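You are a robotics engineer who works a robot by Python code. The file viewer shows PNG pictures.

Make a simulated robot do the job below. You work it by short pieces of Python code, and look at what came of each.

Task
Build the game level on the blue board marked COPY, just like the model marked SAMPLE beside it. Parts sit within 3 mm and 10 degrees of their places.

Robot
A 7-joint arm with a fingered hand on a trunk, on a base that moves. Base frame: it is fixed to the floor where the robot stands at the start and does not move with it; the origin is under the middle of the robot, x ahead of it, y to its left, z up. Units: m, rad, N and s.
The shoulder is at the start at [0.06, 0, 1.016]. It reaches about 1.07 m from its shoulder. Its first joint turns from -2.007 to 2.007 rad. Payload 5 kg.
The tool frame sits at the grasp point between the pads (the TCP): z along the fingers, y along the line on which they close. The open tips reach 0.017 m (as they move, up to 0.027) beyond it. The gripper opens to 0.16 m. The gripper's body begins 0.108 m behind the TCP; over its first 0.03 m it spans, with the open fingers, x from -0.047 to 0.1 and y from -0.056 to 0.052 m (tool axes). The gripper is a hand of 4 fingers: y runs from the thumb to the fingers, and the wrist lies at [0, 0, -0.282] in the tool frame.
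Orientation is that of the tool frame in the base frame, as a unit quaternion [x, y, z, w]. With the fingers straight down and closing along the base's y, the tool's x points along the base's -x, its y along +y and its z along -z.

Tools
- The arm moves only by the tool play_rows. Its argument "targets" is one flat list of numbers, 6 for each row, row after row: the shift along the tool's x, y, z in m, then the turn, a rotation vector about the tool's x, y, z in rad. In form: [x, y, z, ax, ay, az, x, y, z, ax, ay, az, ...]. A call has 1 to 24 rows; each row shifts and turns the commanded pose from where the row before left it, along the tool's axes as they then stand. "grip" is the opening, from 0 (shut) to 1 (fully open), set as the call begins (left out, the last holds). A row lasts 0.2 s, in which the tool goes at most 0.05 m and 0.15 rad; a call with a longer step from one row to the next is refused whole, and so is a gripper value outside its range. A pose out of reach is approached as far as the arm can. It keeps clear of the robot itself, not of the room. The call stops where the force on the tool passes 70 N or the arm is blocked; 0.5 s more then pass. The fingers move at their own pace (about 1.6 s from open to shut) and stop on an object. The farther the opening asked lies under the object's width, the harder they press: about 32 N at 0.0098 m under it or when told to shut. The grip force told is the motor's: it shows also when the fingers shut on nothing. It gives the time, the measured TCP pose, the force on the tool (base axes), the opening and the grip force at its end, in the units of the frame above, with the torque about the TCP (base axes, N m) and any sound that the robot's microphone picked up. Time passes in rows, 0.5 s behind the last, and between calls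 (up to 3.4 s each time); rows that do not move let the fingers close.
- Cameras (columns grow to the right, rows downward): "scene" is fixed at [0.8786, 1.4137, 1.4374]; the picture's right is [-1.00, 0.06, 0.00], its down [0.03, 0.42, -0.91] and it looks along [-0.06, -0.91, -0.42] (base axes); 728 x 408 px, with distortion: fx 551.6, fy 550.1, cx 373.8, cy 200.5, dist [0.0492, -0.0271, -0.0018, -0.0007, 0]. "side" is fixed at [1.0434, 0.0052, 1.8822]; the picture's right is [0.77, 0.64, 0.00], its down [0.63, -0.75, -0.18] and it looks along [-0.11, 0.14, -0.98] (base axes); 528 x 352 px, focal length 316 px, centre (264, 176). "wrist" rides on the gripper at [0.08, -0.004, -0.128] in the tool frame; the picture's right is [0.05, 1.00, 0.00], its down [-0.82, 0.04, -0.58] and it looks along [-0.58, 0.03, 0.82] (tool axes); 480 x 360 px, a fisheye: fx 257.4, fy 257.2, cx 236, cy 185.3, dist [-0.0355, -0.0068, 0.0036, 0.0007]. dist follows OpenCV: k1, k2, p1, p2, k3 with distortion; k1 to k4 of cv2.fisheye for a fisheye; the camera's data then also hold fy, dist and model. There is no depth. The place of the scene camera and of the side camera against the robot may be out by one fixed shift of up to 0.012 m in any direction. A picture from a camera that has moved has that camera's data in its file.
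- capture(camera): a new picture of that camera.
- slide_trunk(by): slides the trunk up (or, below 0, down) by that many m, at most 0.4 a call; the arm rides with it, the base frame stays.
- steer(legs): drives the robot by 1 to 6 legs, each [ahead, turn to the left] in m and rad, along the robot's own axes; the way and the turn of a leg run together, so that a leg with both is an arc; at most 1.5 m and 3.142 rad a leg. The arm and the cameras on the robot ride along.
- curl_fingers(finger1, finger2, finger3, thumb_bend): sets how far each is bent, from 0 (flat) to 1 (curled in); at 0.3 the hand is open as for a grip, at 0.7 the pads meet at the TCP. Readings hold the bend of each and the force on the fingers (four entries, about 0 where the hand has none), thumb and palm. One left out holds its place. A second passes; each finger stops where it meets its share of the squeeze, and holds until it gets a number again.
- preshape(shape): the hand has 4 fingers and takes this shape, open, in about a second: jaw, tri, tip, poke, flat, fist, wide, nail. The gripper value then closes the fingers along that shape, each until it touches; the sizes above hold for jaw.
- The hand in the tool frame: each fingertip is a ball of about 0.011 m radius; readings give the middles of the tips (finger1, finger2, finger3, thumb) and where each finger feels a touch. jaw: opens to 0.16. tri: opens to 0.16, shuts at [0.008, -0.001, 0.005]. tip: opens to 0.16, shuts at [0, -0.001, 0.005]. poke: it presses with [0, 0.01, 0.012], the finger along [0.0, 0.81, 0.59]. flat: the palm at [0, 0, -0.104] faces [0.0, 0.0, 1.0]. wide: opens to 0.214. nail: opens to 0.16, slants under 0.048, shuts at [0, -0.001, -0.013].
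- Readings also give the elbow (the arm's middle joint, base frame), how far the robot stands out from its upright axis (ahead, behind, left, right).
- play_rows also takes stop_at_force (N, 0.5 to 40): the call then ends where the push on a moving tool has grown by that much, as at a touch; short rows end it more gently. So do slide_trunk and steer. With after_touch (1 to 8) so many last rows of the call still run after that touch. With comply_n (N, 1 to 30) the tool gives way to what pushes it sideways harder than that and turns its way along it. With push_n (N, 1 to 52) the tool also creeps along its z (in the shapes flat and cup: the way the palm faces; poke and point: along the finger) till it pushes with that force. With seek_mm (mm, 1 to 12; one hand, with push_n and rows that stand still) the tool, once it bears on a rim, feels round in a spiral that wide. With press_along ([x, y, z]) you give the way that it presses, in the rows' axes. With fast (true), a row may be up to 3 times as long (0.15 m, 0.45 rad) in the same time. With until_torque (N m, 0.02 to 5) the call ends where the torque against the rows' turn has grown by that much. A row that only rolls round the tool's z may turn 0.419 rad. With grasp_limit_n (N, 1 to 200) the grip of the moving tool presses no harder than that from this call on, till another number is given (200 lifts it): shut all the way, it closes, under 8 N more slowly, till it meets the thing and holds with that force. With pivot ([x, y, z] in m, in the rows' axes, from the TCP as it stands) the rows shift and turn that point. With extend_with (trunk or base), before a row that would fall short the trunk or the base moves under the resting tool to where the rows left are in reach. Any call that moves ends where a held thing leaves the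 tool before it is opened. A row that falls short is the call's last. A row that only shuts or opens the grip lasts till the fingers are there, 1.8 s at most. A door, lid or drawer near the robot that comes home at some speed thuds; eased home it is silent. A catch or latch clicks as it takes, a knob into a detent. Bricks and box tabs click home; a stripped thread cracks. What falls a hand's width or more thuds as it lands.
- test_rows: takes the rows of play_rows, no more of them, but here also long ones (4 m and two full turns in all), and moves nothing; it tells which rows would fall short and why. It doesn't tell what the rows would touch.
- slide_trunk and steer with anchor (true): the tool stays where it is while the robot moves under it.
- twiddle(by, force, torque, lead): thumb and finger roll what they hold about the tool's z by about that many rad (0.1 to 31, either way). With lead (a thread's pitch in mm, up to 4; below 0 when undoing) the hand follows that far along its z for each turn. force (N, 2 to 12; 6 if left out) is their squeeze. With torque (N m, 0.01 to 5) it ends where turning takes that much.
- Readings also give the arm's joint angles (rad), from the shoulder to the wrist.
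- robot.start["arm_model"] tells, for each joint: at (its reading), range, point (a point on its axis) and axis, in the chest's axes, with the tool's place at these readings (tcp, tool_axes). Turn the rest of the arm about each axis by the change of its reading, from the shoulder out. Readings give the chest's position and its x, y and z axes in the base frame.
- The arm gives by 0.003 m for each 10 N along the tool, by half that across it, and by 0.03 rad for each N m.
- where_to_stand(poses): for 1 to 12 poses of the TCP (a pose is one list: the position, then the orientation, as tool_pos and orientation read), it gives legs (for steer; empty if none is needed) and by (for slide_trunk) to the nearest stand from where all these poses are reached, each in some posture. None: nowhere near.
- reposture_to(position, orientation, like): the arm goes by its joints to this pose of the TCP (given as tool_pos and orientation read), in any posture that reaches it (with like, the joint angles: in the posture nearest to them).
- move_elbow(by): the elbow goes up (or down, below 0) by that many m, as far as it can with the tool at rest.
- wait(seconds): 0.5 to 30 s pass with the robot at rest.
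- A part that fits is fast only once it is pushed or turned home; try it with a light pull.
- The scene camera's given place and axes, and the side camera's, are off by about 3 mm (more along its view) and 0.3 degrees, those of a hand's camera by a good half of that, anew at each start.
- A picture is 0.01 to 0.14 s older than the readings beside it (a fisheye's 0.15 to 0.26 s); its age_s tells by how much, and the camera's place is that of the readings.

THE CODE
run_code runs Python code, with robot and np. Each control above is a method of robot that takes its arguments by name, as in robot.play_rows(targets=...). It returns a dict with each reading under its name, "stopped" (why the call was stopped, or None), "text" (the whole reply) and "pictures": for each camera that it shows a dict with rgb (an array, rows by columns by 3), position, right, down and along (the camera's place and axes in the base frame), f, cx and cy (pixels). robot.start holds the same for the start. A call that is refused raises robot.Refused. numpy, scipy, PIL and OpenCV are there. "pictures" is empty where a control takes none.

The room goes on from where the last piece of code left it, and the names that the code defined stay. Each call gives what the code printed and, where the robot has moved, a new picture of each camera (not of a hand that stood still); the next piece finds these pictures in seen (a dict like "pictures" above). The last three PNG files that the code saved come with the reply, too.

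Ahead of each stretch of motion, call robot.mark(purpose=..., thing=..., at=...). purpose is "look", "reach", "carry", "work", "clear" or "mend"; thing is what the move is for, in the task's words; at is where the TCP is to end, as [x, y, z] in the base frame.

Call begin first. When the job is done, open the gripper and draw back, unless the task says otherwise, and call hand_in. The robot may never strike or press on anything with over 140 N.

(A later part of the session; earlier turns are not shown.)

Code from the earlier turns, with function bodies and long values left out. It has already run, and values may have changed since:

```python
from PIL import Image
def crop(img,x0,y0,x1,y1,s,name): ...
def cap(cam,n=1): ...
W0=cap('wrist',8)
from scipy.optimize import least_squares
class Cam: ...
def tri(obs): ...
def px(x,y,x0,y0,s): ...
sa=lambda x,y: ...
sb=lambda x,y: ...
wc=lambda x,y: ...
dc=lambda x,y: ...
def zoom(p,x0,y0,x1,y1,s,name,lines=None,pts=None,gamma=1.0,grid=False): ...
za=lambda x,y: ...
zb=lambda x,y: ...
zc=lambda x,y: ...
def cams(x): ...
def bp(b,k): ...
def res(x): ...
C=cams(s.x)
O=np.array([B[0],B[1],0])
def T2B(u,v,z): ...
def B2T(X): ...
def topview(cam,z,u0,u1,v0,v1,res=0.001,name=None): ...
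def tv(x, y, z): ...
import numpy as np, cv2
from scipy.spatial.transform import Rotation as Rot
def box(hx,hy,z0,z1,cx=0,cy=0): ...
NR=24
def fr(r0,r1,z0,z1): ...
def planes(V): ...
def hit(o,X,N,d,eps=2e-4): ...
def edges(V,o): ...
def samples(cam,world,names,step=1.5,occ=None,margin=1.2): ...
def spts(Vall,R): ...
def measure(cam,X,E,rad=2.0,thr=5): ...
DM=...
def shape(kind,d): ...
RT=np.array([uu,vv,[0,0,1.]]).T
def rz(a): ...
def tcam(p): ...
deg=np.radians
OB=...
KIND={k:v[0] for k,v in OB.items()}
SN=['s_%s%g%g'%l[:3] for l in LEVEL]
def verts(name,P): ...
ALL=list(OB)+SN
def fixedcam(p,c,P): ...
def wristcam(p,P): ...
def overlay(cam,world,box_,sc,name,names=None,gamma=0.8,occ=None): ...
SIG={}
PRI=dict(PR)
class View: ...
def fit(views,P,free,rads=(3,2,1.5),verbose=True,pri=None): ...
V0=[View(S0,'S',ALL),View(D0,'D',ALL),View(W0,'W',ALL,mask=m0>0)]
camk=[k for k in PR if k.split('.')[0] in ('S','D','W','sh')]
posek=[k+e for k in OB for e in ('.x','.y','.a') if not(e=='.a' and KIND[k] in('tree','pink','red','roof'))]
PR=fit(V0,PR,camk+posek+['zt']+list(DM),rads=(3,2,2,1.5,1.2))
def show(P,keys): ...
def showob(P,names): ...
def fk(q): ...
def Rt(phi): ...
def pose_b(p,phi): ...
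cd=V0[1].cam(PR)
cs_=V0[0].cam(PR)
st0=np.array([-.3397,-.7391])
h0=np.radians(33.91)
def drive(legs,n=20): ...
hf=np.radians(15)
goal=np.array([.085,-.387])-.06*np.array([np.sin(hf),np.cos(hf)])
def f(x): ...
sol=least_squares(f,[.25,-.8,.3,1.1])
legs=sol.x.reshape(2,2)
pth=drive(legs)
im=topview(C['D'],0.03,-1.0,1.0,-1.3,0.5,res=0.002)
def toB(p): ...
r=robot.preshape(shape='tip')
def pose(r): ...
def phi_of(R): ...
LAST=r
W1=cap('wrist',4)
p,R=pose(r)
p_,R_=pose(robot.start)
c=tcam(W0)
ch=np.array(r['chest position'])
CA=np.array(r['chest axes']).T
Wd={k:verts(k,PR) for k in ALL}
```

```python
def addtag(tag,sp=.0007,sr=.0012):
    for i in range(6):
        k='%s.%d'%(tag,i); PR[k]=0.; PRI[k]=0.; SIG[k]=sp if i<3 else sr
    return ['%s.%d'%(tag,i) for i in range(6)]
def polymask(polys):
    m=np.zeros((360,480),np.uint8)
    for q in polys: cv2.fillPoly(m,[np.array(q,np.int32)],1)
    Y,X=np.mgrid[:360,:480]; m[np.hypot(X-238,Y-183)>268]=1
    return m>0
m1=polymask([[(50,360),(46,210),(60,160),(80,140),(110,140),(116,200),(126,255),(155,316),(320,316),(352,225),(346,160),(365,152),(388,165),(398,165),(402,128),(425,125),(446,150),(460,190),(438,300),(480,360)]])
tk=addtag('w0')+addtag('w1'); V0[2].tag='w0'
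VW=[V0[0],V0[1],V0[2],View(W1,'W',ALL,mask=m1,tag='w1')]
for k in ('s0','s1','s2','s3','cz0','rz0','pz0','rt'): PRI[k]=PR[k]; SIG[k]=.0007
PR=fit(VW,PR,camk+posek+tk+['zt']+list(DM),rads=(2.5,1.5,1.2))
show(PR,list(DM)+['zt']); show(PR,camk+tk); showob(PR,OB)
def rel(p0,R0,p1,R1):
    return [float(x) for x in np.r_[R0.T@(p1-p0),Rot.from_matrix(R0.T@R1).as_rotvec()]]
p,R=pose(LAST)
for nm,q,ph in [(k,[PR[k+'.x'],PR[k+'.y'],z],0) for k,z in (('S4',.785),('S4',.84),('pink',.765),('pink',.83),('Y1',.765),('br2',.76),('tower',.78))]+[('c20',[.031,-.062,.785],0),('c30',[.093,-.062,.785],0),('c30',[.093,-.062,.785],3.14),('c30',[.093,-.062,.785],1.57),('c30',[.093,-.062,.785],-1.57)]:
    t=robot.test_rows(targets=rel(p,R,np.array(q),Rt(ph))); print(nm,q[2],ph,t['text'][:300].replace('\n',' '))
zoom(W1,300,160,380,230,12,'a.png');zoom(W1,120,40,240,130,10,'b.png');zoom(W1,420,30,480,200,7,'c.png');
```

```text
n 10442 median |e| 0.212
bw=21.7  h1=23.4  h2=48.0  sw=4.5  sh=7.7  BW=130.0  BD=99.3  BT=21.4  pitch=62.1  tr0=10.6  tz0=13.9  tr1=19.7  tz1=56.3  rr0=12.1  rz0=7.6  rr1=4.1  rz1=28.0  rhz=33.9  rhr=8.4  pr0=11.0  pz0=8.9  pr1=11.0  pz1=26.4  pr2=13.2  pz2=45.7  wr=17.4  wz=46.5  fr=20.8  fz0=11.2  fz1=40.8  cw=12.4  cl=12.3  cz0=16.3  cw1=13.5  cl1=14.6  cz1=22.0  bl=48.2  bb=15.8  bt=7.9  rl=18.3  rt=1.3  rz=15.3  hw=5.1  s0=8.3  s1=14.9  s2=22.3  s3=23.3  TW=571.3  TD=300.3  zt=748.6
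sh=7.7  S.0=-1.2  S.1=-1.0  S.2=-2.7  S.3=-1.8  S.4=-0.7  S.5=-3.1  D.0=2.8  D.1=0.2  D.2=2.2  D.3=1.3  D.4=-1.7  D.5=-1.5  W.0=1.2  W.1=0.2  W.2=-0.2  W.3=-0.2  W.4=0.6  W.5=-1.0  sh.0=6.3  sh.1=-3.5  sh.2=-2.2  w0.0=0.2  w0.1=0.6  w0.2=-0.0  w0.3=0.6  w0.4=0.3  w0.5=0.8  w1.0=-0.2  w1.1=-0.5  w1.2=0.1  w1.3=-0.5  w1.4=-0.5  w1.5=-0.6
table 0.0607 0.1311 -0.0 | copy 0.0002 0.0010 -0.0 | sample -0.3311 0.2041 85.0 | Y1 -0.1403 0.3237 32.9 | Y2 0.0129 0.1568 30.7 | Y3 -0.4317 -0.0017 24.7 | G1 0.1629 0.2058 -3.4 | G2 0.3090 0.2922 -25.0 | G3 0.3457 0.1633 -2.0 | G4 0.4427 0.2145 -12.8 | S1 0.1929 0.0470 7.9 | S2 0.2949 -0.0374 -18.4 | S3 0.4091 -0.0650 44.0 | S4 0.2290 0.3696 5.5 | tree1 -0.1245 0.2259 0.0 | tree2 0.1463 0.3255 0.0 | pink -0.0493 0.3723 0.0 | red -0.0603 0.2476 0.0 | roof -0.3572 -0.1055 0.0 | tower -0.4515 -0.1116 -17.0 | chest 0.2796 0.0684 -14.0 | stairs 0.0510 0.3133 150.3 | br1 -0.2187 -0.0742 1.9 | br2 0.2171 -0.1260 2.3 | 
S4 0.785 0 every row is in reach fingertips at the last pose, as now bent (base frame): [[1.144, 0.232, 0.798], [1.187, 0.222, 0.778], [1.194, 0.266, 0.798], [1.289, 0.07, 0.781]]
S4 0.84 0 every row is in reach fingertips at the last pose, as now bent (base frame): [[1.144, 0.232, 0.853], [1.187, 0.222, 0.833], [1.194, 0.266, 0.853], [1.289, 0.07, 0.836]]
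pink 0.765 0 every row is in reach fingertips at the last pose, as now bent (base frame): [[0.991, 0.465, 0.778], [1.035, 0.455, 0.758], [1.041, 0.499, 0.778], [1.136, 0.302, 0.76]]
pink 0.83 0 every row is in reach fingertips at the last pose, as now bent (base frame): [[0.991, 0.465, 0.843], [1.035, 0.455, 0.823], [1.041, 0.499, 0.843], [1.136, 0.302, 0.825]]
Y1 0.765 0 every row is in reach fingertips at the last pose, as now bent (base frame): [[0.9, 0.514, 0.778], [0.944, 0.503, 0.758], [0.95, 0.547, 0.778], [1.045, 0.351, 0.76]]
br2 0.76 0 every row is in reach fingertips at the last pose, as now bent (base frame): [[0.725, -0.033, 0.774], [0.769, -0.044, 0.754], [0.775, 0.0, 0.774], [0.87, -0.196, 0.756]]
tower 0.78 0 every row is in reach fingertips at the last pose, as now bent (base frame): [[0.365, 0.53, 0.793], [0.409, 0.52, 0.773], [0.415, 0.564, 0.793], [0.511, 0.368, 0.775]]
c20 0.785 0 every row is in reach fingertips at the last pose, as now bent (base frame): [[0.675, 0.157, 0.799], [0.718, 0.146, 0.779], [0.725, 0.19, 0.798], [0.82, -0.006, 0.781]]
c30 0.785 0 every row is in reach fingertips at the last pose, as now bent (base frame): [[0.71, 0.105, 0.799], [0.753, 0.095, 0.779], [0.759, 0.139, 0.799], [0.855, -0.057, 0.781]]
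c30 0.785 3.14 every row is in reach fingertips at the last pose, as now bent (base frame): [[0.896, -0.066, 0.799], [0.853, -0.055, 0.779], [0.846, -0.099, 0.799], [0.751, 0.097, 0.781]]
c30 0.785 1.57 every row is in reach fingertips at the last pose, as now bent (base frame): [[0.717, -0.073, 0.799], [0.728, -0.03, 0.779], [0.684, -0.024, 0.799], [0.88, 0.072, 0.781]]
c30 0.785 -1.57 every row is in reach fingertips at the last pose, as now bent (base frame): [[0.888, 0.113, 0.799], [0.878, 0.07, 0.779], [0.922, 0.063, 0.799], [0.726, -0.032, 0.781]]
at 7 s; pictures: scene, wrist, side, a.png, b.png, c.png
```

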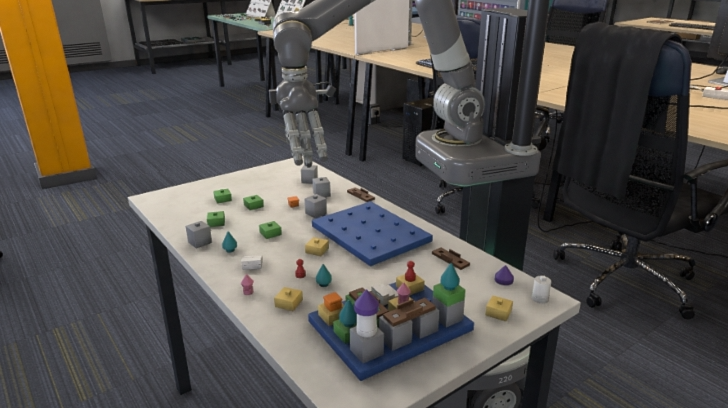

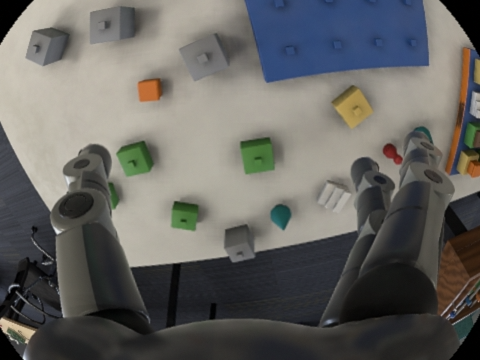

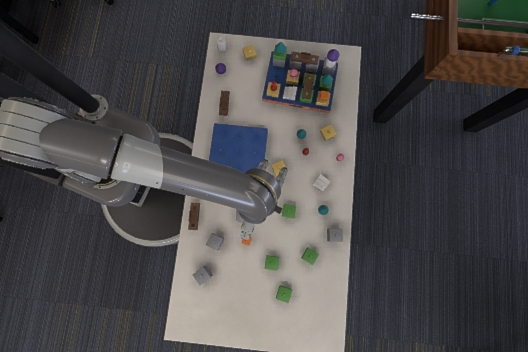

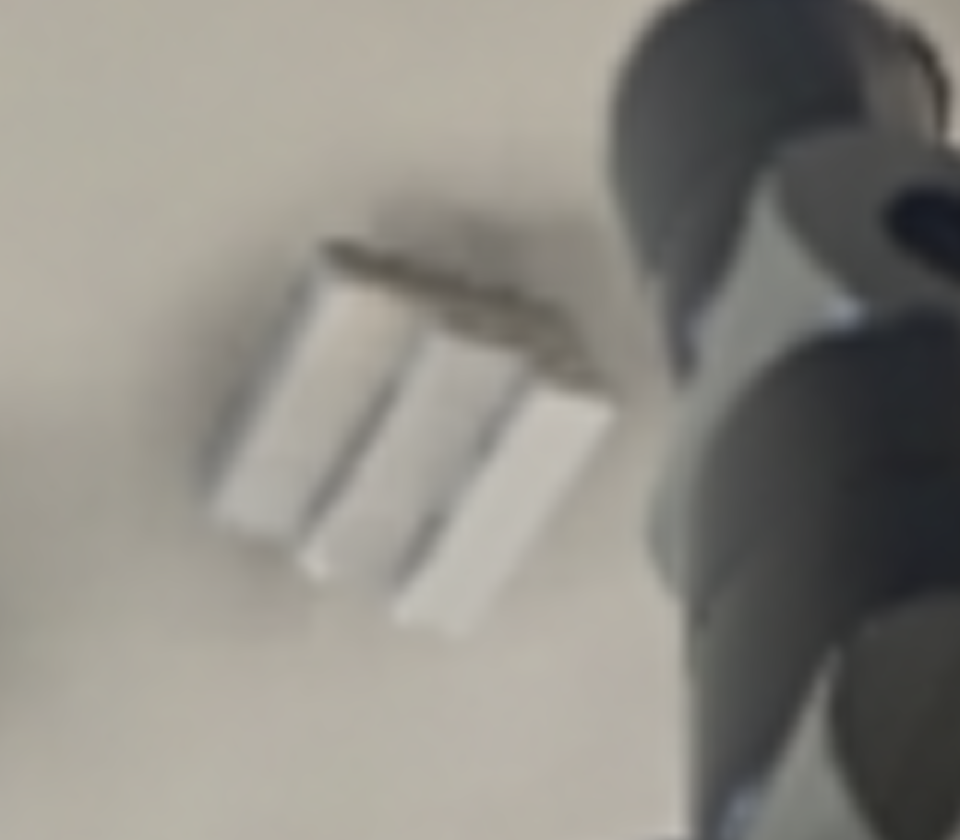

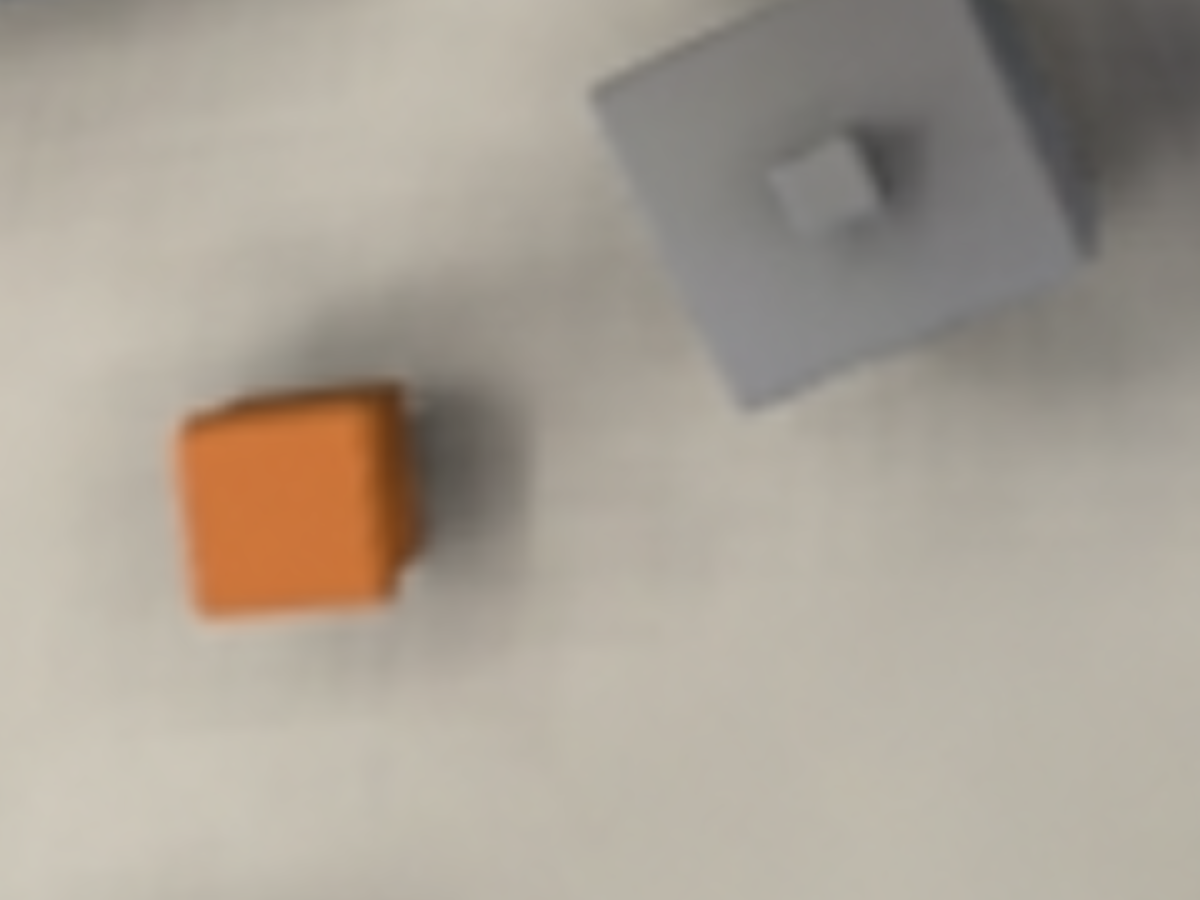

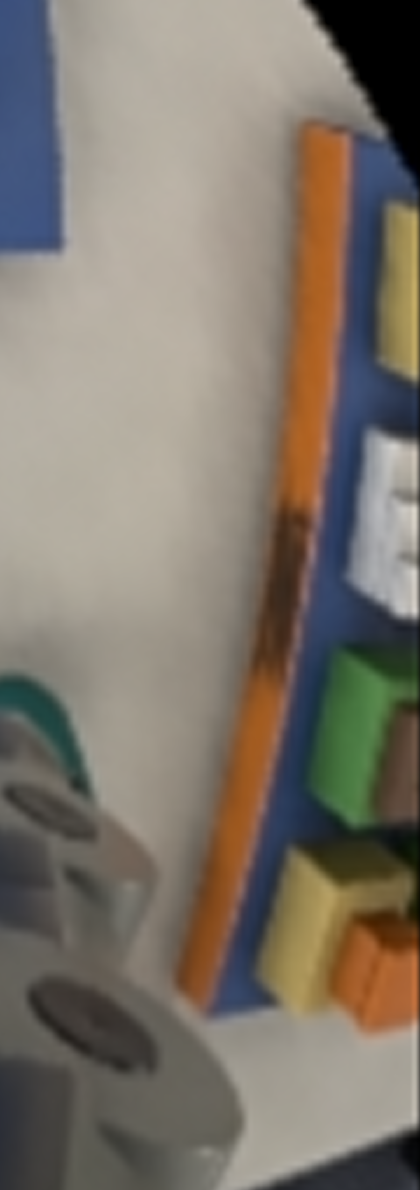

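```python
_shape0=shape
def shape(kind,d):
    if kind=='stairs':
        zs=[0,d['s0'],d['s1'],d['s3']]; b=d['bw']
        return [box(b-i*b/3,b,zs[i],zs[i+1],i*b/3,0) for i in range(3)]
    return _shape0(kind,d)
PR.update(s0=.008,s1=.016,s3=.0236); PRI.update(s0=.008,s1=.016,s3=.0236)
# parts that have been moved get z and tilt as well
_verts0=verts
def verts(name,P):
    if name in SN or name+'.z' not in P: return _verts0(name,P)
    R=Rot.from_rotvec([P[name+'.rx'],P[name+'.ry'],0]).as_matrix()@rz(P[name+'.a']); p=np.array([P[name+'.x'],P[name+'.y'],P[name+'.z']])
    return [V@R.T+p for V in shape(KIND[name],P)]
def setpose(P,k,p,a):
    P[k+'.x'],P[k+'.y'],P[k+'.z']=[float(x) for x in p]; P[k+'.a']=float(a); P[k+'.rx']=P[k+'.ry']=0.
def cell(c,r,h=0,P=None):
    P=P or PR; return np.array([P['copy.x'],P['copy.y'],P['zt']+P['BT']+h])+rz(P['copy.a'])@[(c-1.5)*P['pitch'],(r-1)*P['pitch'],0]
def chain(pts,r0,r1,n=6):
    out=[]
    for a,b in zip(pts[:-1],pts[1:]):
        for t in np.arange(n)/n: out.append(np.array(a)*(1-t)+np.array(b)*t)
    out=np.array(out); d=np.linalg.norm(out-out[0],axis=1)
    return np.c_[out,r0+(r1-r0)*np.clip((d-.008)/.015,0,1)]
def handspheres(w):
    y=w/2+.011
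    S=[chain([(0,y,.006),(0,y+.014,-.02),(0,max(y+.02,.06),-.06),(0,.045,-.11)],.011,.014),chain([(0,-y-.002,.004),(0,-y-.016,-.02),(0,-max(y+.02,.06),-.06),(0,-.045,-.11)],.011,.016)]
    for x in (.031,-.03): S.append(chain([(x,.123,-.014),(x,.045,-.11)],.011,.014,12))
    S.append(np.array([[x,y_,-.128,.022] for x in (-.03,0,.03,.06,.085) for y_ in (-.03,0,.03)]))
    return np.concatenate(S)
def clearance(p,R,w,P,skip=(),S=None):
    S=handspheres(w) if S is None else S; X=S[:,:3]@R.T+p; best=(1,None)
    for k in ALL:
        if k in skip or k in('table',): continue
        Vs=verts(k,P)
        if k not in('copy','sample') and np.linalg.norm(Vs[0].mean(0)[:2]-p[:2])>.22: continue
        for V in (Vs[:1] if k in('copy','sample') else Vs):
            N,d=planes(V); e=X@N.T-d
            if len(V)==8: dist=np.linalg.norm(np.clip(e,0,None),axis=1)+np.minimum(e.max(1),0)
            else: dist=e.max(1)
            m=(dist-S[:,3]); i=m.argmin()
            if m[i]<best[0]: best=(m[i],k,i)
    return best
def ik(p,R,q):
    ch=np.array(LAST['chest position']); CA=np.array(LAST['chest axes']).T; pt=CA.T@(O+RT@p-ch); Rg=CA.T@RT@R; q=np.array(q,float)
    for i in range(60):
        x,Rc,pts,axs=fk(q); e=np.r_[pt-x,Rot.from_matrix(Rg@Rc.T).as_rotvec()]
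        J=np.r_[np.cross(axs,x-pts).T,axs.T]; Ji=J.T@np.linalg.inv(J@J.T+1e-4*np.eye(6)); dq=Ji@e+(np.eye(7)-Ji@J)@np.array([0,0,-.3*q[2],0,0,0,0]); q+=dq*min(1,.3/np.abs(dq).max())
    return q,np.linalg.norm(e)
for ph in (0,-90,45): print(ph,ik(np.array([.093,-.062,.79]),Rt(deg(ph)),LAST['joint angles']))
h1,h2=.0237,.0478
PLAN=[('G1',3,1,0,.016,.062),('stairs',1,0,0,.0125,.062),('Y2',1,1,0,.016,.062),('G3',2,1,0,.016,.062),('Y3',0,0,0,.016,.062),('Y1',3,0,0,.016,.062),('G2',2,0,0,.035,.02),
 ('S1',3,2,0,.041,.06),('S2',2,2,0,.041,.06),('S3',1,2,0,.041,.06),('S4',0,2,0,.041,.06),('G4',0,2,h2,.016,.062),('br2',1.5,2,h2,.012,.048),('br1',2,.5,h1,.012,.048),
 ('tower',3,2,h2,.03,.052),('roof',3,2,h2+.0465,.012,.058),('tree2',0,2,h2+h1,.015,.054),('tree1',3,1,h1,.015,.054),('pink',1,1,h1,.016,.042),('chest',3,0,h1,.014,.044),('red',0,0,h1,.012,.04)]
Q=dict(PR)
for k,c,r_,h,gz,w in PLAN:
    p=np.array([Q[k+'.x'],Q[k+'.y'],Q['zt']+gz+.006]); a=np.degrees(Q[k+'.a'])
    if KIND[k] in('tree','pink','red','roof'): a=0
    phs=sorted(((a+90*i+250)%360-250) for i in range(4))
    s1=' '.join('%4.0f:%3.0f %-6s'%(ph,*(lambda b:(b[0]*1000,b[1]))(clearance(p,Rt(deg(ph)),w,Q,skip=(k,)))) for ph in phs)
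    t=cell(c,r_,h); s2=' '.join('%4.0f:%3.0f %-6s'%(ph,*(lambda b:(b[0]*1000,b[1]))(clearance(t+[0,0,gz+.006],Rt(deg(ph)),w-.006,Q,skip=(k,'copy')))) for ph in (-180,-90,0,90))
    print('%-6s'%k,s1,'||',s2); setpose(Q,k,t,np.pi/2 if k=='br1' else 0)
```

```text
0 (array([-0.2895,  0.1561,  0.    ,  2.4591, -0.1563,  0.6104, -1.7343]), np.float64(1.3508737353869647e-09))
-90 (array([-0.2894,  0.1561,  0.    ,  2.4591, -0.1563,  0.6104, -0.1636]), np.float64(7.009642536954468e-10))
45 (array([-0.2896,  0.156 ,  0.    ,  2.4592, -0.1563,  0.6104, -2.5196]), np.float64(1.7787258112241209e-09))
G1     -183: 31 G3      -93:-12 tree2    -3:  7 Y2       87:  2 S1     || -180: -2 S1      -90: 36 Y2        0: 21 S1       90: 56 br2   
stairs -210:  6 red    -120:  0 red     -30:  6 pink     60: -3 red    || -180:  2 G1      -90: 68 G1        0: 38 br1      90: 87 G1    
Y2     -239: -3 red    -149:  8 red     -59: -6 red      31:  4 copy   || -180:  4 G1      -90: -9 stairs    0: 34 stairs   90:-10 stairs
G3     -182:  5 G4      -92: -3 G2       -2: 26 G4       88: 17 chest  || -180:-12 Y2      -90: 27 stairs    0:-12 G1       90: 27 stairs
Y3     -245: -8 roof   -155:  4 sample  -65:  4 s_G02    25:  5 s_red00 || -180: -3 stairs  -90: 27 Y2        0: -1 stairs   90: 27 Y2    
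Y1     -237: -7 red    -147:  5 red     -57: -5 red      33:-20 s_Y30  || -180: 27 G3      -90:-12 G1        0:  5 stairs   90:-12 G1    
G2     -205: 23 G4     -115: 62 S4      -25: -4 S4       65: 60 S4     || -180: 13 stairs  -90: 14 G3        0: 14 Y1       90: 14 G3    
S1     -172: 18 G1      -82: 49 copy      8:  5 G1       98: 25 S2     || -180: 34 G3      -90:  9 G1        0: 28 Y2       90:  7 G1    
S2     -198:  2 S3     -108: 30 chest   -18: 20 S3       72: 35 br2    || -180:-11 S1      -90:  9 G3        0:-12 S1       90:  7 G3    
S3     -226:103 chest  -136:103 br2     -46: 53 chest    44: 52 br2    || -180:-11 S2      -90:  9 Y2        0:-12 S2       90:  7 Y2    
S4     -174: 28 tree2   -84: 62 tree2     6: 15 tree2    96: 61 tree2  || -180:-11 S3      -90: 21 s_red00    0:-12 S3       90: 23 s_red00
G4     -193:158 chest  -103:140 chest   -13:123 chest    77: 83 chest  || -180:  5 S3      -90: 12 S4        0:  7 S3       90: 12 S4    
br2    -178: 34 copy    -88: 41 copy      2: -0 copy     92: 70 copy   || -180: -7 S2      -90:  7 S3        0: -7 S3       90:  7 S2    
br1    -178:-11 Y3      -88:  0 s_red00    2: -2 roof     92:  5 s_red00 || -180:  7 G1      -90: -6 G3        0:  6 stairs   90: -6 G2    
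tower  -197: 19 roof   -107: 55 roof    -17: 20 roof     73: 53 roof   || -180: 15 br2     -90: 21 S1        0: 14 br2      90: 21 S1    
roof   -180: 94 copy    -90: 46 sample    0:149 sample   90:110 sample || -180:  8 tower   -90:  8 tower     0:  8 tower    90:  8 tower 
tree2  -180:104 pink    -90:101 pink      0: 44 pink     90: 92 copy   || -180:  9 G4      -90:  9 G4        0:  9 G4       90:  9 G4    
tree1  -180: -9 red     -90: -2 red       0:-12 red      90: -2 red    || -180:  2 br1     -90:-24 tower     0:  2 br1      90:-26 tower 
pink   -180:  8 red     -90:  1 red       0: 10 red      90: -6 red    || -180: -0 roof    -90: -6 br2       0:  7 Y2       90: -9 br2   
chest  -194: 44 roof   -104: 52 roof    -14: 15 copy     76: 60 roof   || -180:  5 br1     -90: -5 tree1     0:  6 Y1       90: -8 tree1 
red    -180: 99 tree2   -90: 65 tree2     0: 32 sample   90: 16 copy   || -180:  3 Y3      -90: -5 G4        0:  3 Y3       90:  3 Y3
at 7 s; pictures: none, as the robot has not moved
```

```python
def clearance(p,R,w,P,skip=(),S=None):
    S=handspheres(w) if S is None else S; X=S[:,:3]@R.T+p; best=(1,None,0)
    for k in ALL:
        if k in skip or k in('table',): continue
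        Vs=verts(k,P)
        if k not in('copy','sample') and np.linalg.norm(Vs[0].mean(0)[:2]-p[:2])>.22: continue
        for V in (Vs[:1] if k in('copy','sample') else Vs):
            if len(V)==8:
                N,d=planes(V); e=X@N.T-d; dist=np.linalg.norm(np.clip(e,0,None),axis=1)+np.minimum(e.max(1),0)
            else:
                c0,c1=V[:NR].mean(0),V[NR:].mean(0); r0,r1=np.linalg.norm(V[0]-c0),np.linalg.norm(V[NR]-c1)
                t=np.linspace(0,1,12); rr=np.linalg.norm(X[:,:2]-c0[:2],axis=1)
                dist=np.hypot(np.clip(rr[:,None]-(r0+(r1-r0)*t),0,None),X[:,2:3]-(c0[2]+(c1[2]-c0[2])*t)).min(1)
            m=(dist-S[:,3]); i=m.argmin()
            if m[i]<best[0]: best=(m[i],k,i)
    return best
class St: pass
st=St(); st.p,_R=pose(LAST); st.phi=phi_of(_R); st.R=Rt(st.phi); st.log=[]
def brief(r):
    p,R=pose(r); tilt=Rot.from_matrix(R@Rt(phi_of(R)).T).as_rotvec()
    print('t',r['t'],'stop',r['stopped'],'| p',p,'phi %.2f'%np.degrees(phi_of(R)),'tilt',tilt[:2],'| est',st.p,'%.2f'%np.degrees(st.phi),'| F',RT.T@r['contact_force'],'w',r['grip_width'],'gf',r['gripper_force'],r['finger forces'])
    print('   tips',r['fingertips'][1],r['fingertips'][3],'q',r['joint angles'],'trunk',r['trunk travel left (down, up)'][0])
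    ex=[l for l in r['text'].split('\n') if l.split(':')[0] not in robot.start]
    if ex: print('   ',ex)
def play(poses,quiet=False,**kw):
    """poses: list of (p,phi) in the table frame, one per row"""
    global LAST
    rows=[]; p,R=st.p,st.R
    for q,ph in poses:
        q=np.array(q,float); R1=Rt(ph); rows+=rel(p,R,q,R1); p,R=q,R1
    if 'w' in kw: kw['grip']=float(kw.pop('w')/.16)
    r=robot.play_rows(targets=rows,**kw); LAST=r; pm,Rm=pose(r); phm=ph+(phi_of(Rm)-ph+np.pi)%(2*np.pi)-np.pi
    st.log.append((p.copy(),ph,pm,phm,r['stopped']))
    if r['stopped'] or 'push_n' in kw or np.linalg.norm(pm-p)>.004: st.p,st.phi=pm,phm; st.R=Rt(phm)
    else:
        st.p=p+(pm-p)*(.3 if np.linalg.norm(np.array(rows).reshape(-1,6)[:,:3].sum(0))>.05 else 0); st.phi=ph; st.R=Rt(ph)
    if not quiet: brief(r)
    return r
def curve(pts,rad=.04,n=400):
    pts=[np.array(q,float) for q in pts]; out=[pts[0]]
    for i in range(1,len(pts)-1):
        a,b,c=pts[i-1:i+2]; la,lc=np.linalg.norm(a-b),np.linalg.norm(c-b)
        ra=rad[i-1] if np.iterable(rad) else (rad,rad)
        s=b+(a-b)/la*min(ra[0],la*(1 if i==1 else .5)); e=b+(c-b)/lc*min(ra[1],lc*(1 if i==len(pts)-2 else .5))
        out+=[(1-t)**2*s+2*t*(1-t)*b+t*t*e for t in np.linspace(0,1,20)]
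    out.append(pts[-1]); out=np.array(out); s=np.r_[0,np.cumsum(np.linalg.norm(np.diff(out,axis=0),axis=1)+1e-9)]
    ss=np.linspace(0,s[-1],n); return np.stack([np.interp(ss,s,out[:,i]) for i in range(3)],1),ss
def route(pts,phi1,rad=.04,turn=(.03,.02),vmax=.042,v0=.008,v1=.008,acc=.008,p0=None,phi0=None):
    p0=st.p if p0 is None else p0; phi0=st.phi if phi0 is None else phi0
    X,s=curve([p0]+list(pts),rad); L=s[-1]; a,b=min(turn[0],L*.4),L-min(turn[1],L*.4)
    t=np.clip((s-a)/(b-a),0,1); e=np.cumsum(np.clip(np.minimum(t,1-t)/.15,0,1)); e=e/max(e[-1],1e-9); ph=phi0+(phi1-phi0)*e
    v=np.minimum(vmax,np.sqrt(np.minimum(v0**2+2*acc*s,v1**2+2*acc*(L-s))))
    dt=np.maximum(np.diff(s)/v[1:],np.abs(np.diff(ph))/.145); T=np.r_[0,np.cumsum(dt)]; n=int(np.ceil(T[-1])); tt=np.linspace(0,T[-1],n+1)[1:]
    return [(np.array([np.interp(u,T,X[:,i]) for i in range(3)]),float(np.interp(u,T,ph))) for u in tt]
def check(poses,w,skip=(),held=None,P=None):
    P=P or PR; pp=[(st.p,st.phi)]+poses; out=[]
    for (a,pa),(b,pb) in zip(pp[:-1],pp[1:]):
        best=(1,None)
        for t in (1/3,2/3,1):
            S=handspheres(w)
            if held is not None: S=np.r_[S,held]
            c=clearance(a+(b-a)*t,Rt(pa+(pb-pa)*t),w,P,skip,S)
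            if c[0]<best[0]: best=c
        out.append('%.0f%s'%(best[0]*1000,(':'+best[1]) if best[0]<.012 else ''))
    print(len(poses),'rows; clear mm:',' '.join(out))
def xy(k,z=0,P=None): P=P or PR; return np.array([P[k+'.x'],P[k+'.y'],z])
ZT=.7493
g=xy('G1',ZT+.016+.006)
ps=route([g+[0,0,.10],g+[0,0,.035]],PR['G1.a'],turn=(0,.03)); check(ps,.064)
robot.mark(purpose='reach',thing='green block',at=toB(g))
r=play(ps,w=.064)
```

```text
9 rows; clear mm: 143 137 129 119 93 69 48 33 24
t 9.0 stop None | p [0.1615 0.2064 0.8063] phi -3.65 tilt [-0.0038  0.0013] | est [0.1625 0.206  0.8063] -3.36 | F [-0.2232 -0.3319 -0.2   ] w 0.0612 gf 0.0 [0.0, 0.1, 0.0, 0.0, 0.1, 0.1]
   tips [0.0, 0.0402, 0.0062] [0.0006, -0.0441, 0.0036] q [-0.021, 0.67, 0.22, 1.569, -0.461, 1.08, -1.798] trunk -0.625
    ["joints allow a turn about the tool's z of: [6.283, -1.396]"]
at 9 s; pictures: scene, wrist, side
```

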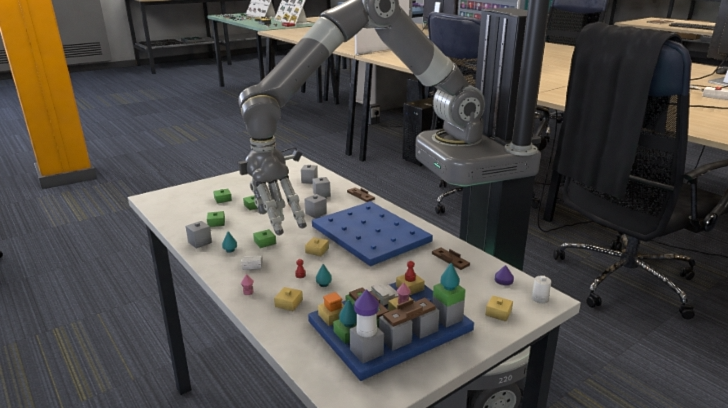

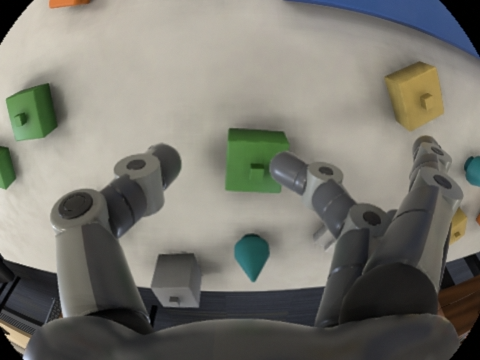

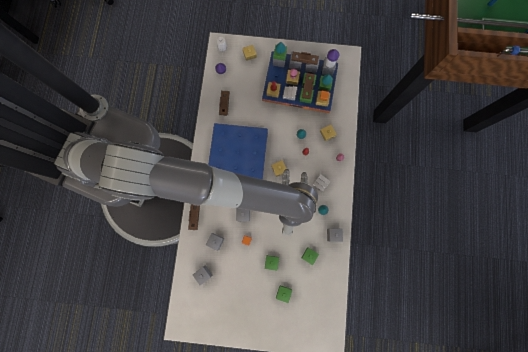

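```python
W2=cap('wrist',4); S2=cap('scene',3)
print(W2['position'],W2['age_s'],seen['wrist']['position'],seen['wrist']['age_s'], LAST['tool_pos'])
Wd={k:verts(k,PR) for k in ALL}
cw=wristcam(W2,PR); im=overlay(cw,Wd,(0,0,480,360),3,None)
p,R=pose(LAST)
for t in LAST['fingertips']:
    X=p+R@np.array(t); q=(cw.proj(X)+.5)*3; cv2.circle(im,(int(q[0]),int(q[1])),int(3*257*.011/np.linalg.norm(X-cw.pos)),(0,255,255),1)
Image.fromarray(im).save('a.png')
c2=fixedcam(S2,'S',PR); im=overlay(c2,Wd,(190,130,350,290),7,None)
for t in LAST['fingertips']:
    X=p+R@np.array(t); q=(c2.proj(X)-[190,130]+.5)*7; cv2.circle(im,(int(q[0]),int(q[1])),int(7*551*.011/np.linalg.norm(X-c2.pos)),(0,255,255),1)
Image.fromarray(im).save('b.png'); print(LAST['text'])
```

```text
[0.9964 0.0671 0.9352] 0.242 [0.9964 0.0671 0.9351] 0.241 [1.0643, 0.1117, 0.8063]
t: 9.0
tool_pos: [1.0643, 0.1117, 0.8063]
orientation: [-0.261, 0.965, 0.0, -0.002]
contact_force: [-0.4, 0.0, -0.2]
wrist_torque: [0.0, -0.01, 0.03]
grip_width: 0.0612
gripper_force: 0.0
shape: tip
bend: [0.01, 0.55, 0.02, 0.54]
finger forces: [0.0, 0.1, 0.0, 0.0, 0.1, 0.1]
fingertips: [[0.0298, 0.1252, -0.0147], [0.0, 0.0402, 0.0062], [-0.0302, 0.1241, -0.0148], [0.0006, -0.0441, 0.0036]]
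joint angles: [-0.021, 0.67, 0.22, 1.569, -0.461, 1.08, -1.798]
elbow: [0.7831, -0.0703, 1.2942]
joints allow a turn about the tool's z of: [6.283, -1.396]
trunk travel left (down, up): [-0.625, 0.365]
robot x, y, heading: [0.4737, -0.1785, 0.296]
stands out: [0.713, 0.302, 0.345, 0.345]
chest position: [0.47, -0.1814, 1.0156]
chest axes: [[0.9567, 0.291, 0.0], [-0.291, 0.9567, 0.0], [0.0, 0.0, 1.0]]
at 9 s; pictures: a.png, b.png
```

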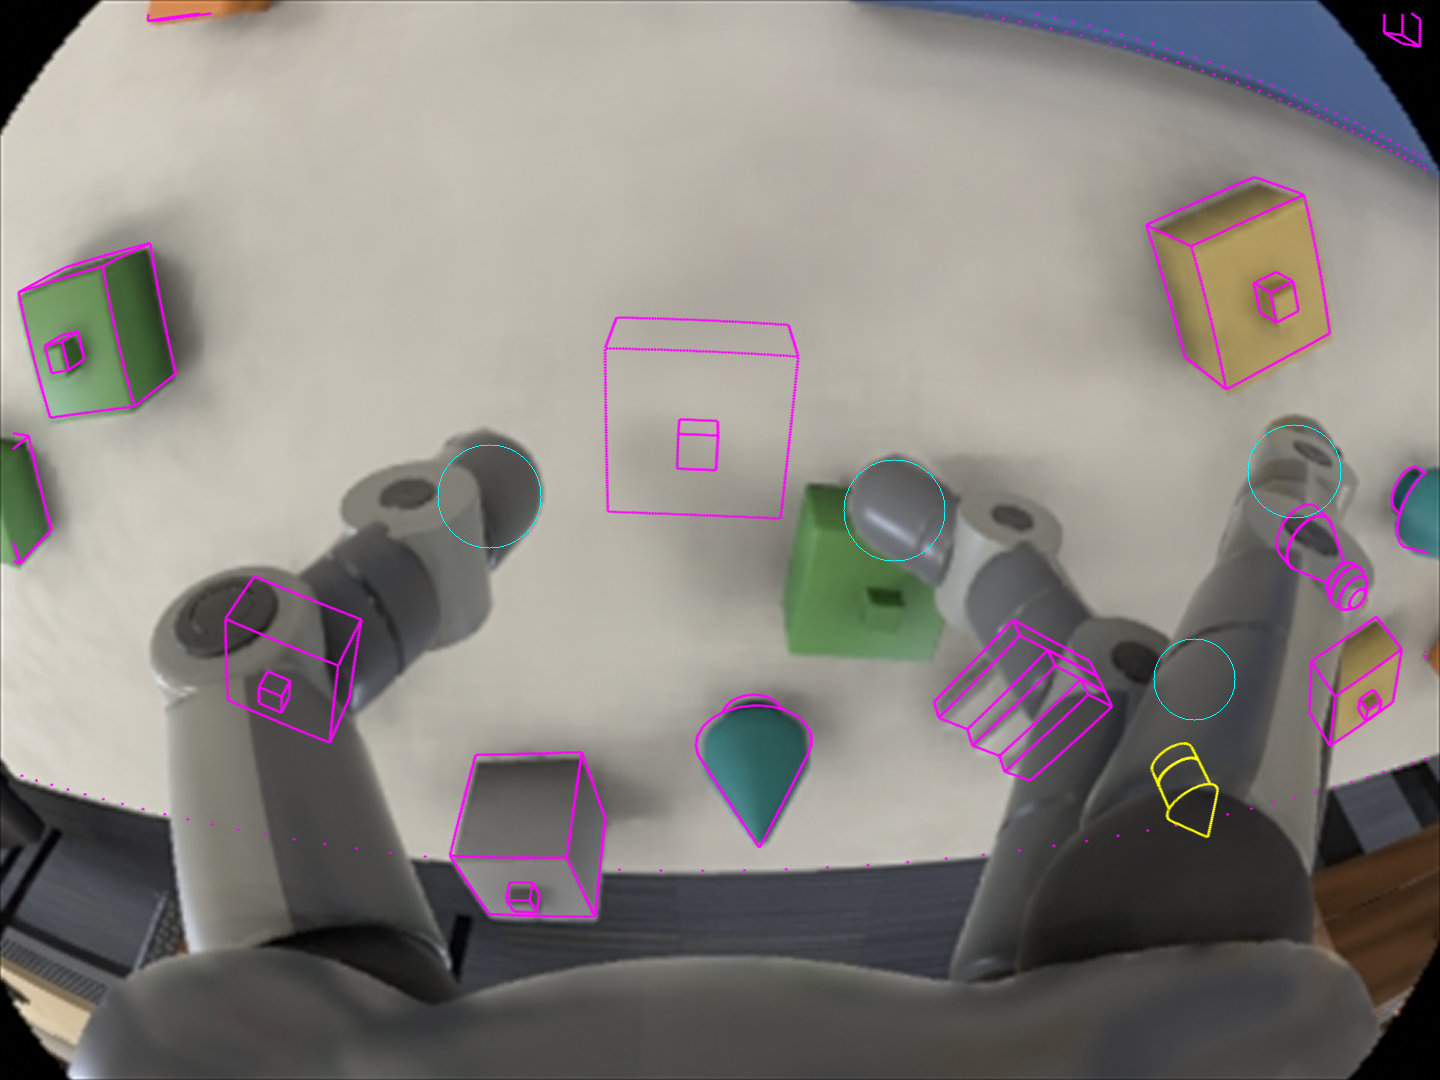

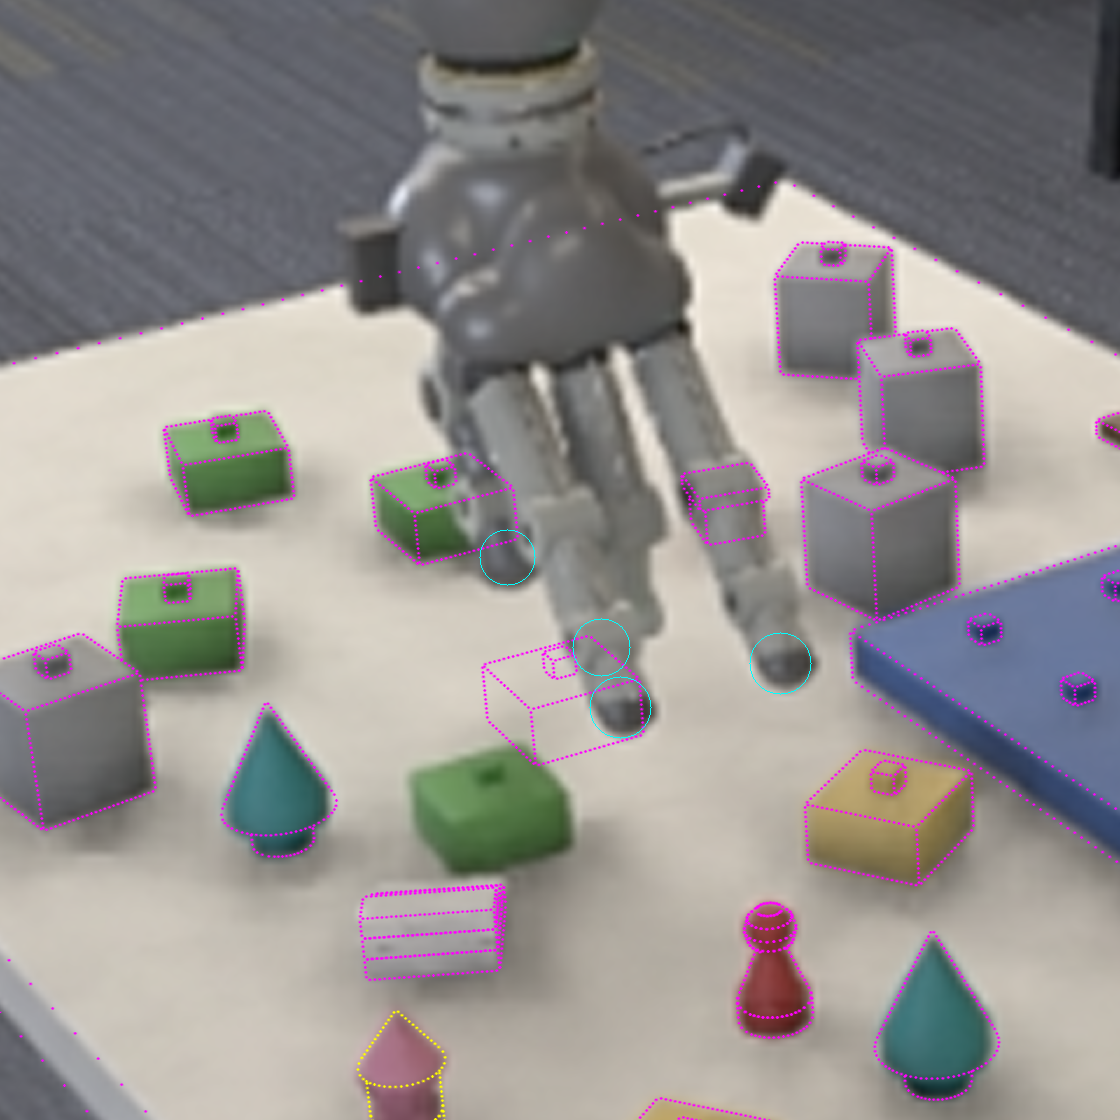

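```python
W2=cap('wrist',4); S2=cap('scene',3); D2=cap('side',3)
print(W2['std'],S2['std'])
cw=wristcam(W2,PR); overlay(cw,Wd,(0,0,480,360),3,'a.png')
c2=fixedcam(S2,'S',PR); overlay(c2,Wd,(170,150,400,320),5,'b.png')
overlay(fixedcam(D2,'D',PR),Wd,(160,20,370,320),3,'c.png');
print(robot.capture(camera='wrist')['text'])
```

```text
3.9055073 0.56274617
taken
at 9 s; pictures: a.png, b.png, c.png
```

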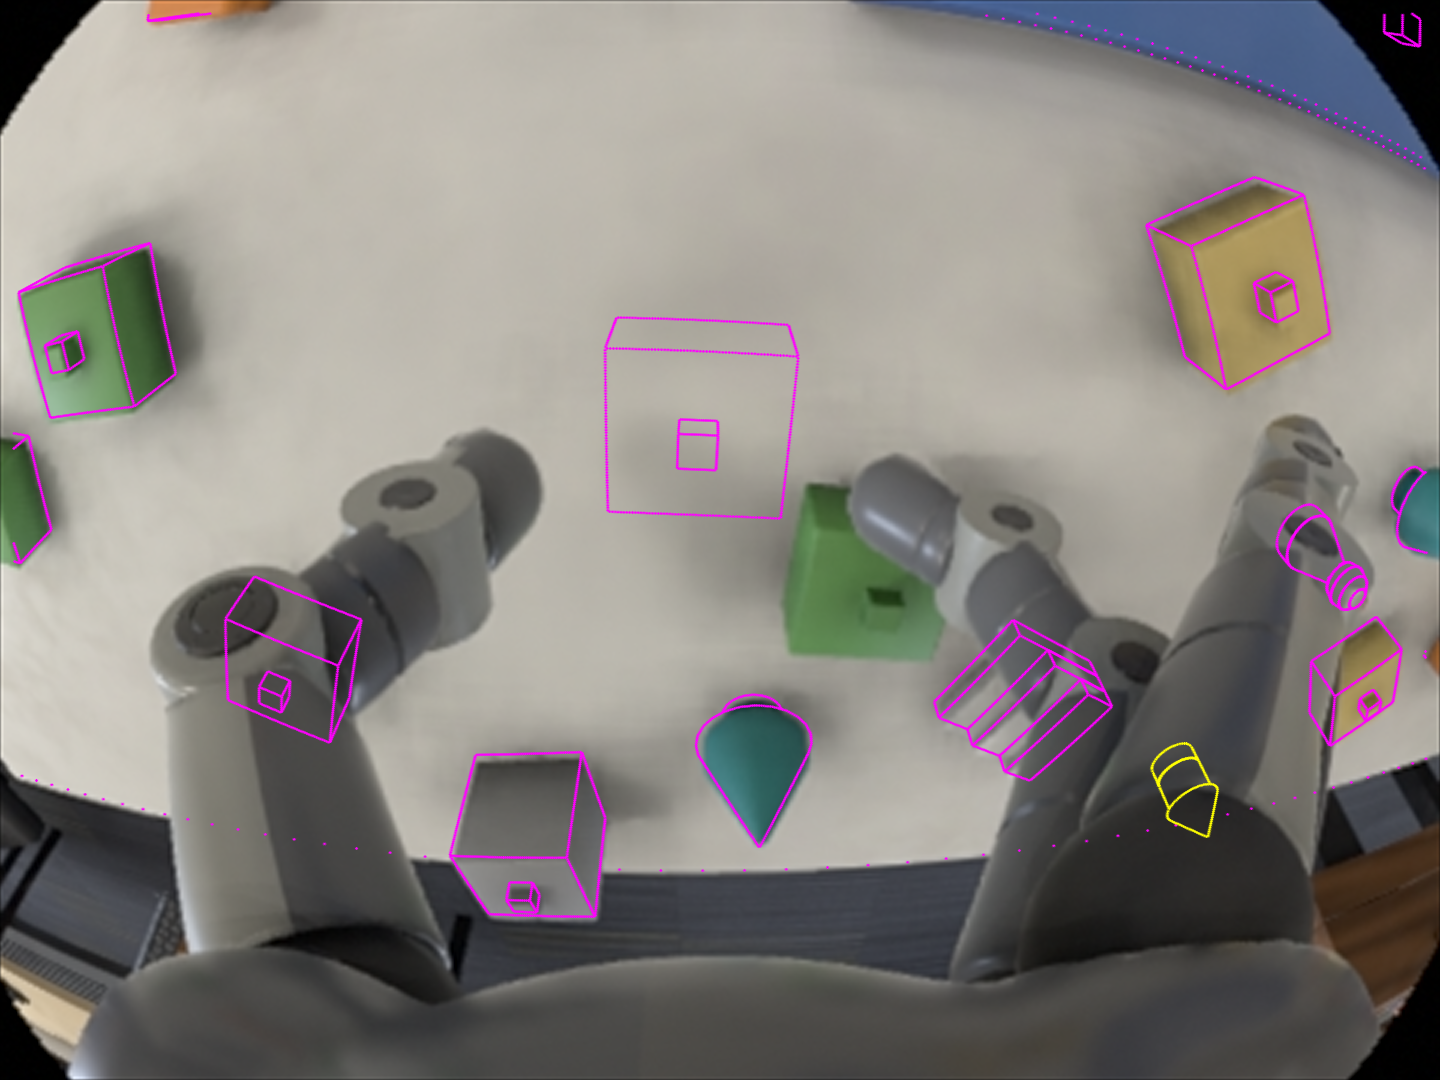

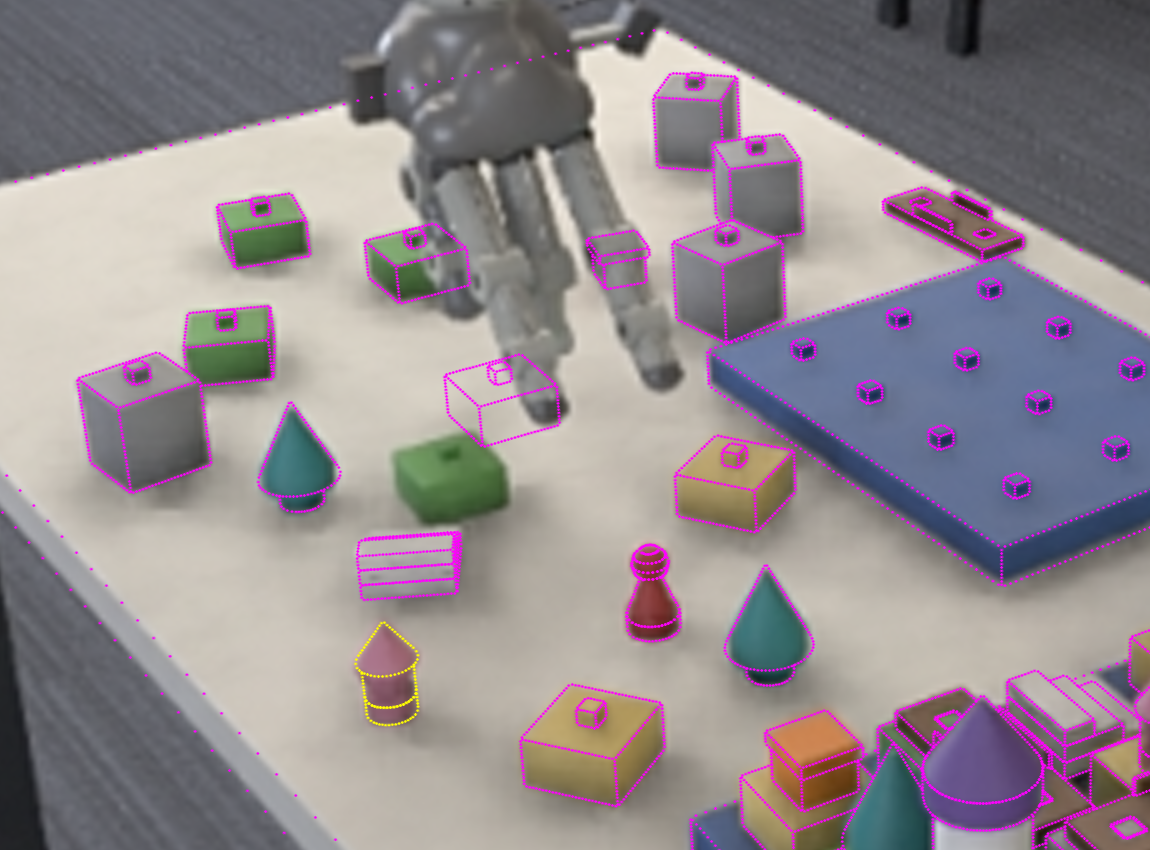

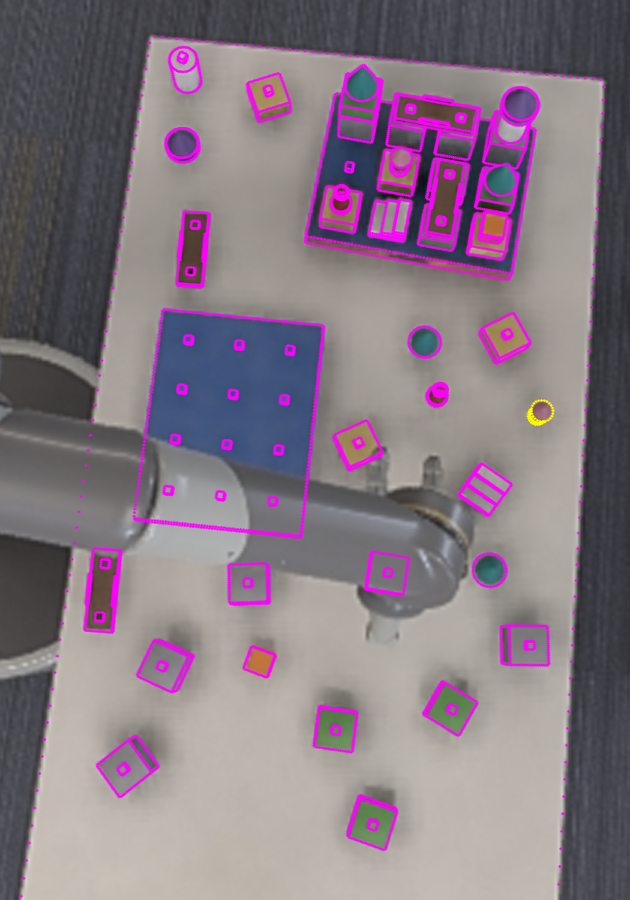

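```python
r=robot.wait(seconds=0.5); LAST=r; brief(r)
W2=cap('wrist',4); S2=cap('scene',3)
cw=wristcam(W2,PR); overlay(cw,Wd,(120,60,400,320),4,'a.png')
c2=fixedcam(S2,'S',PR); overlay(c2,Wd,(200,180,340,290),7,'b.png');
```

```text
t 9.9 stop None | p [0.1615 0.2065 0.8063] phi -3.65 tilt [-0.0013  0.0025] | est [0.1625 0.206  0.8063] -3.36 | F [-0.1646  0.4721 -0.7   ] w 0.0635 gf 0.0 [0.0, 0.0, 0.0, 0.0, 0.0, 0.1]
   tips [0.0004, 0.041, 0.0057] [0.0006, -0.0441, 0.0036] q [-0.021, 0.67, 0.22, 1.571, -0.461, 1.079, -1.798] trunk -0.625
    ['mean force: [0.15, 0.08, 0.19]']
at 10 s; pictures: scene, wrist, side, a.png, b.png
```

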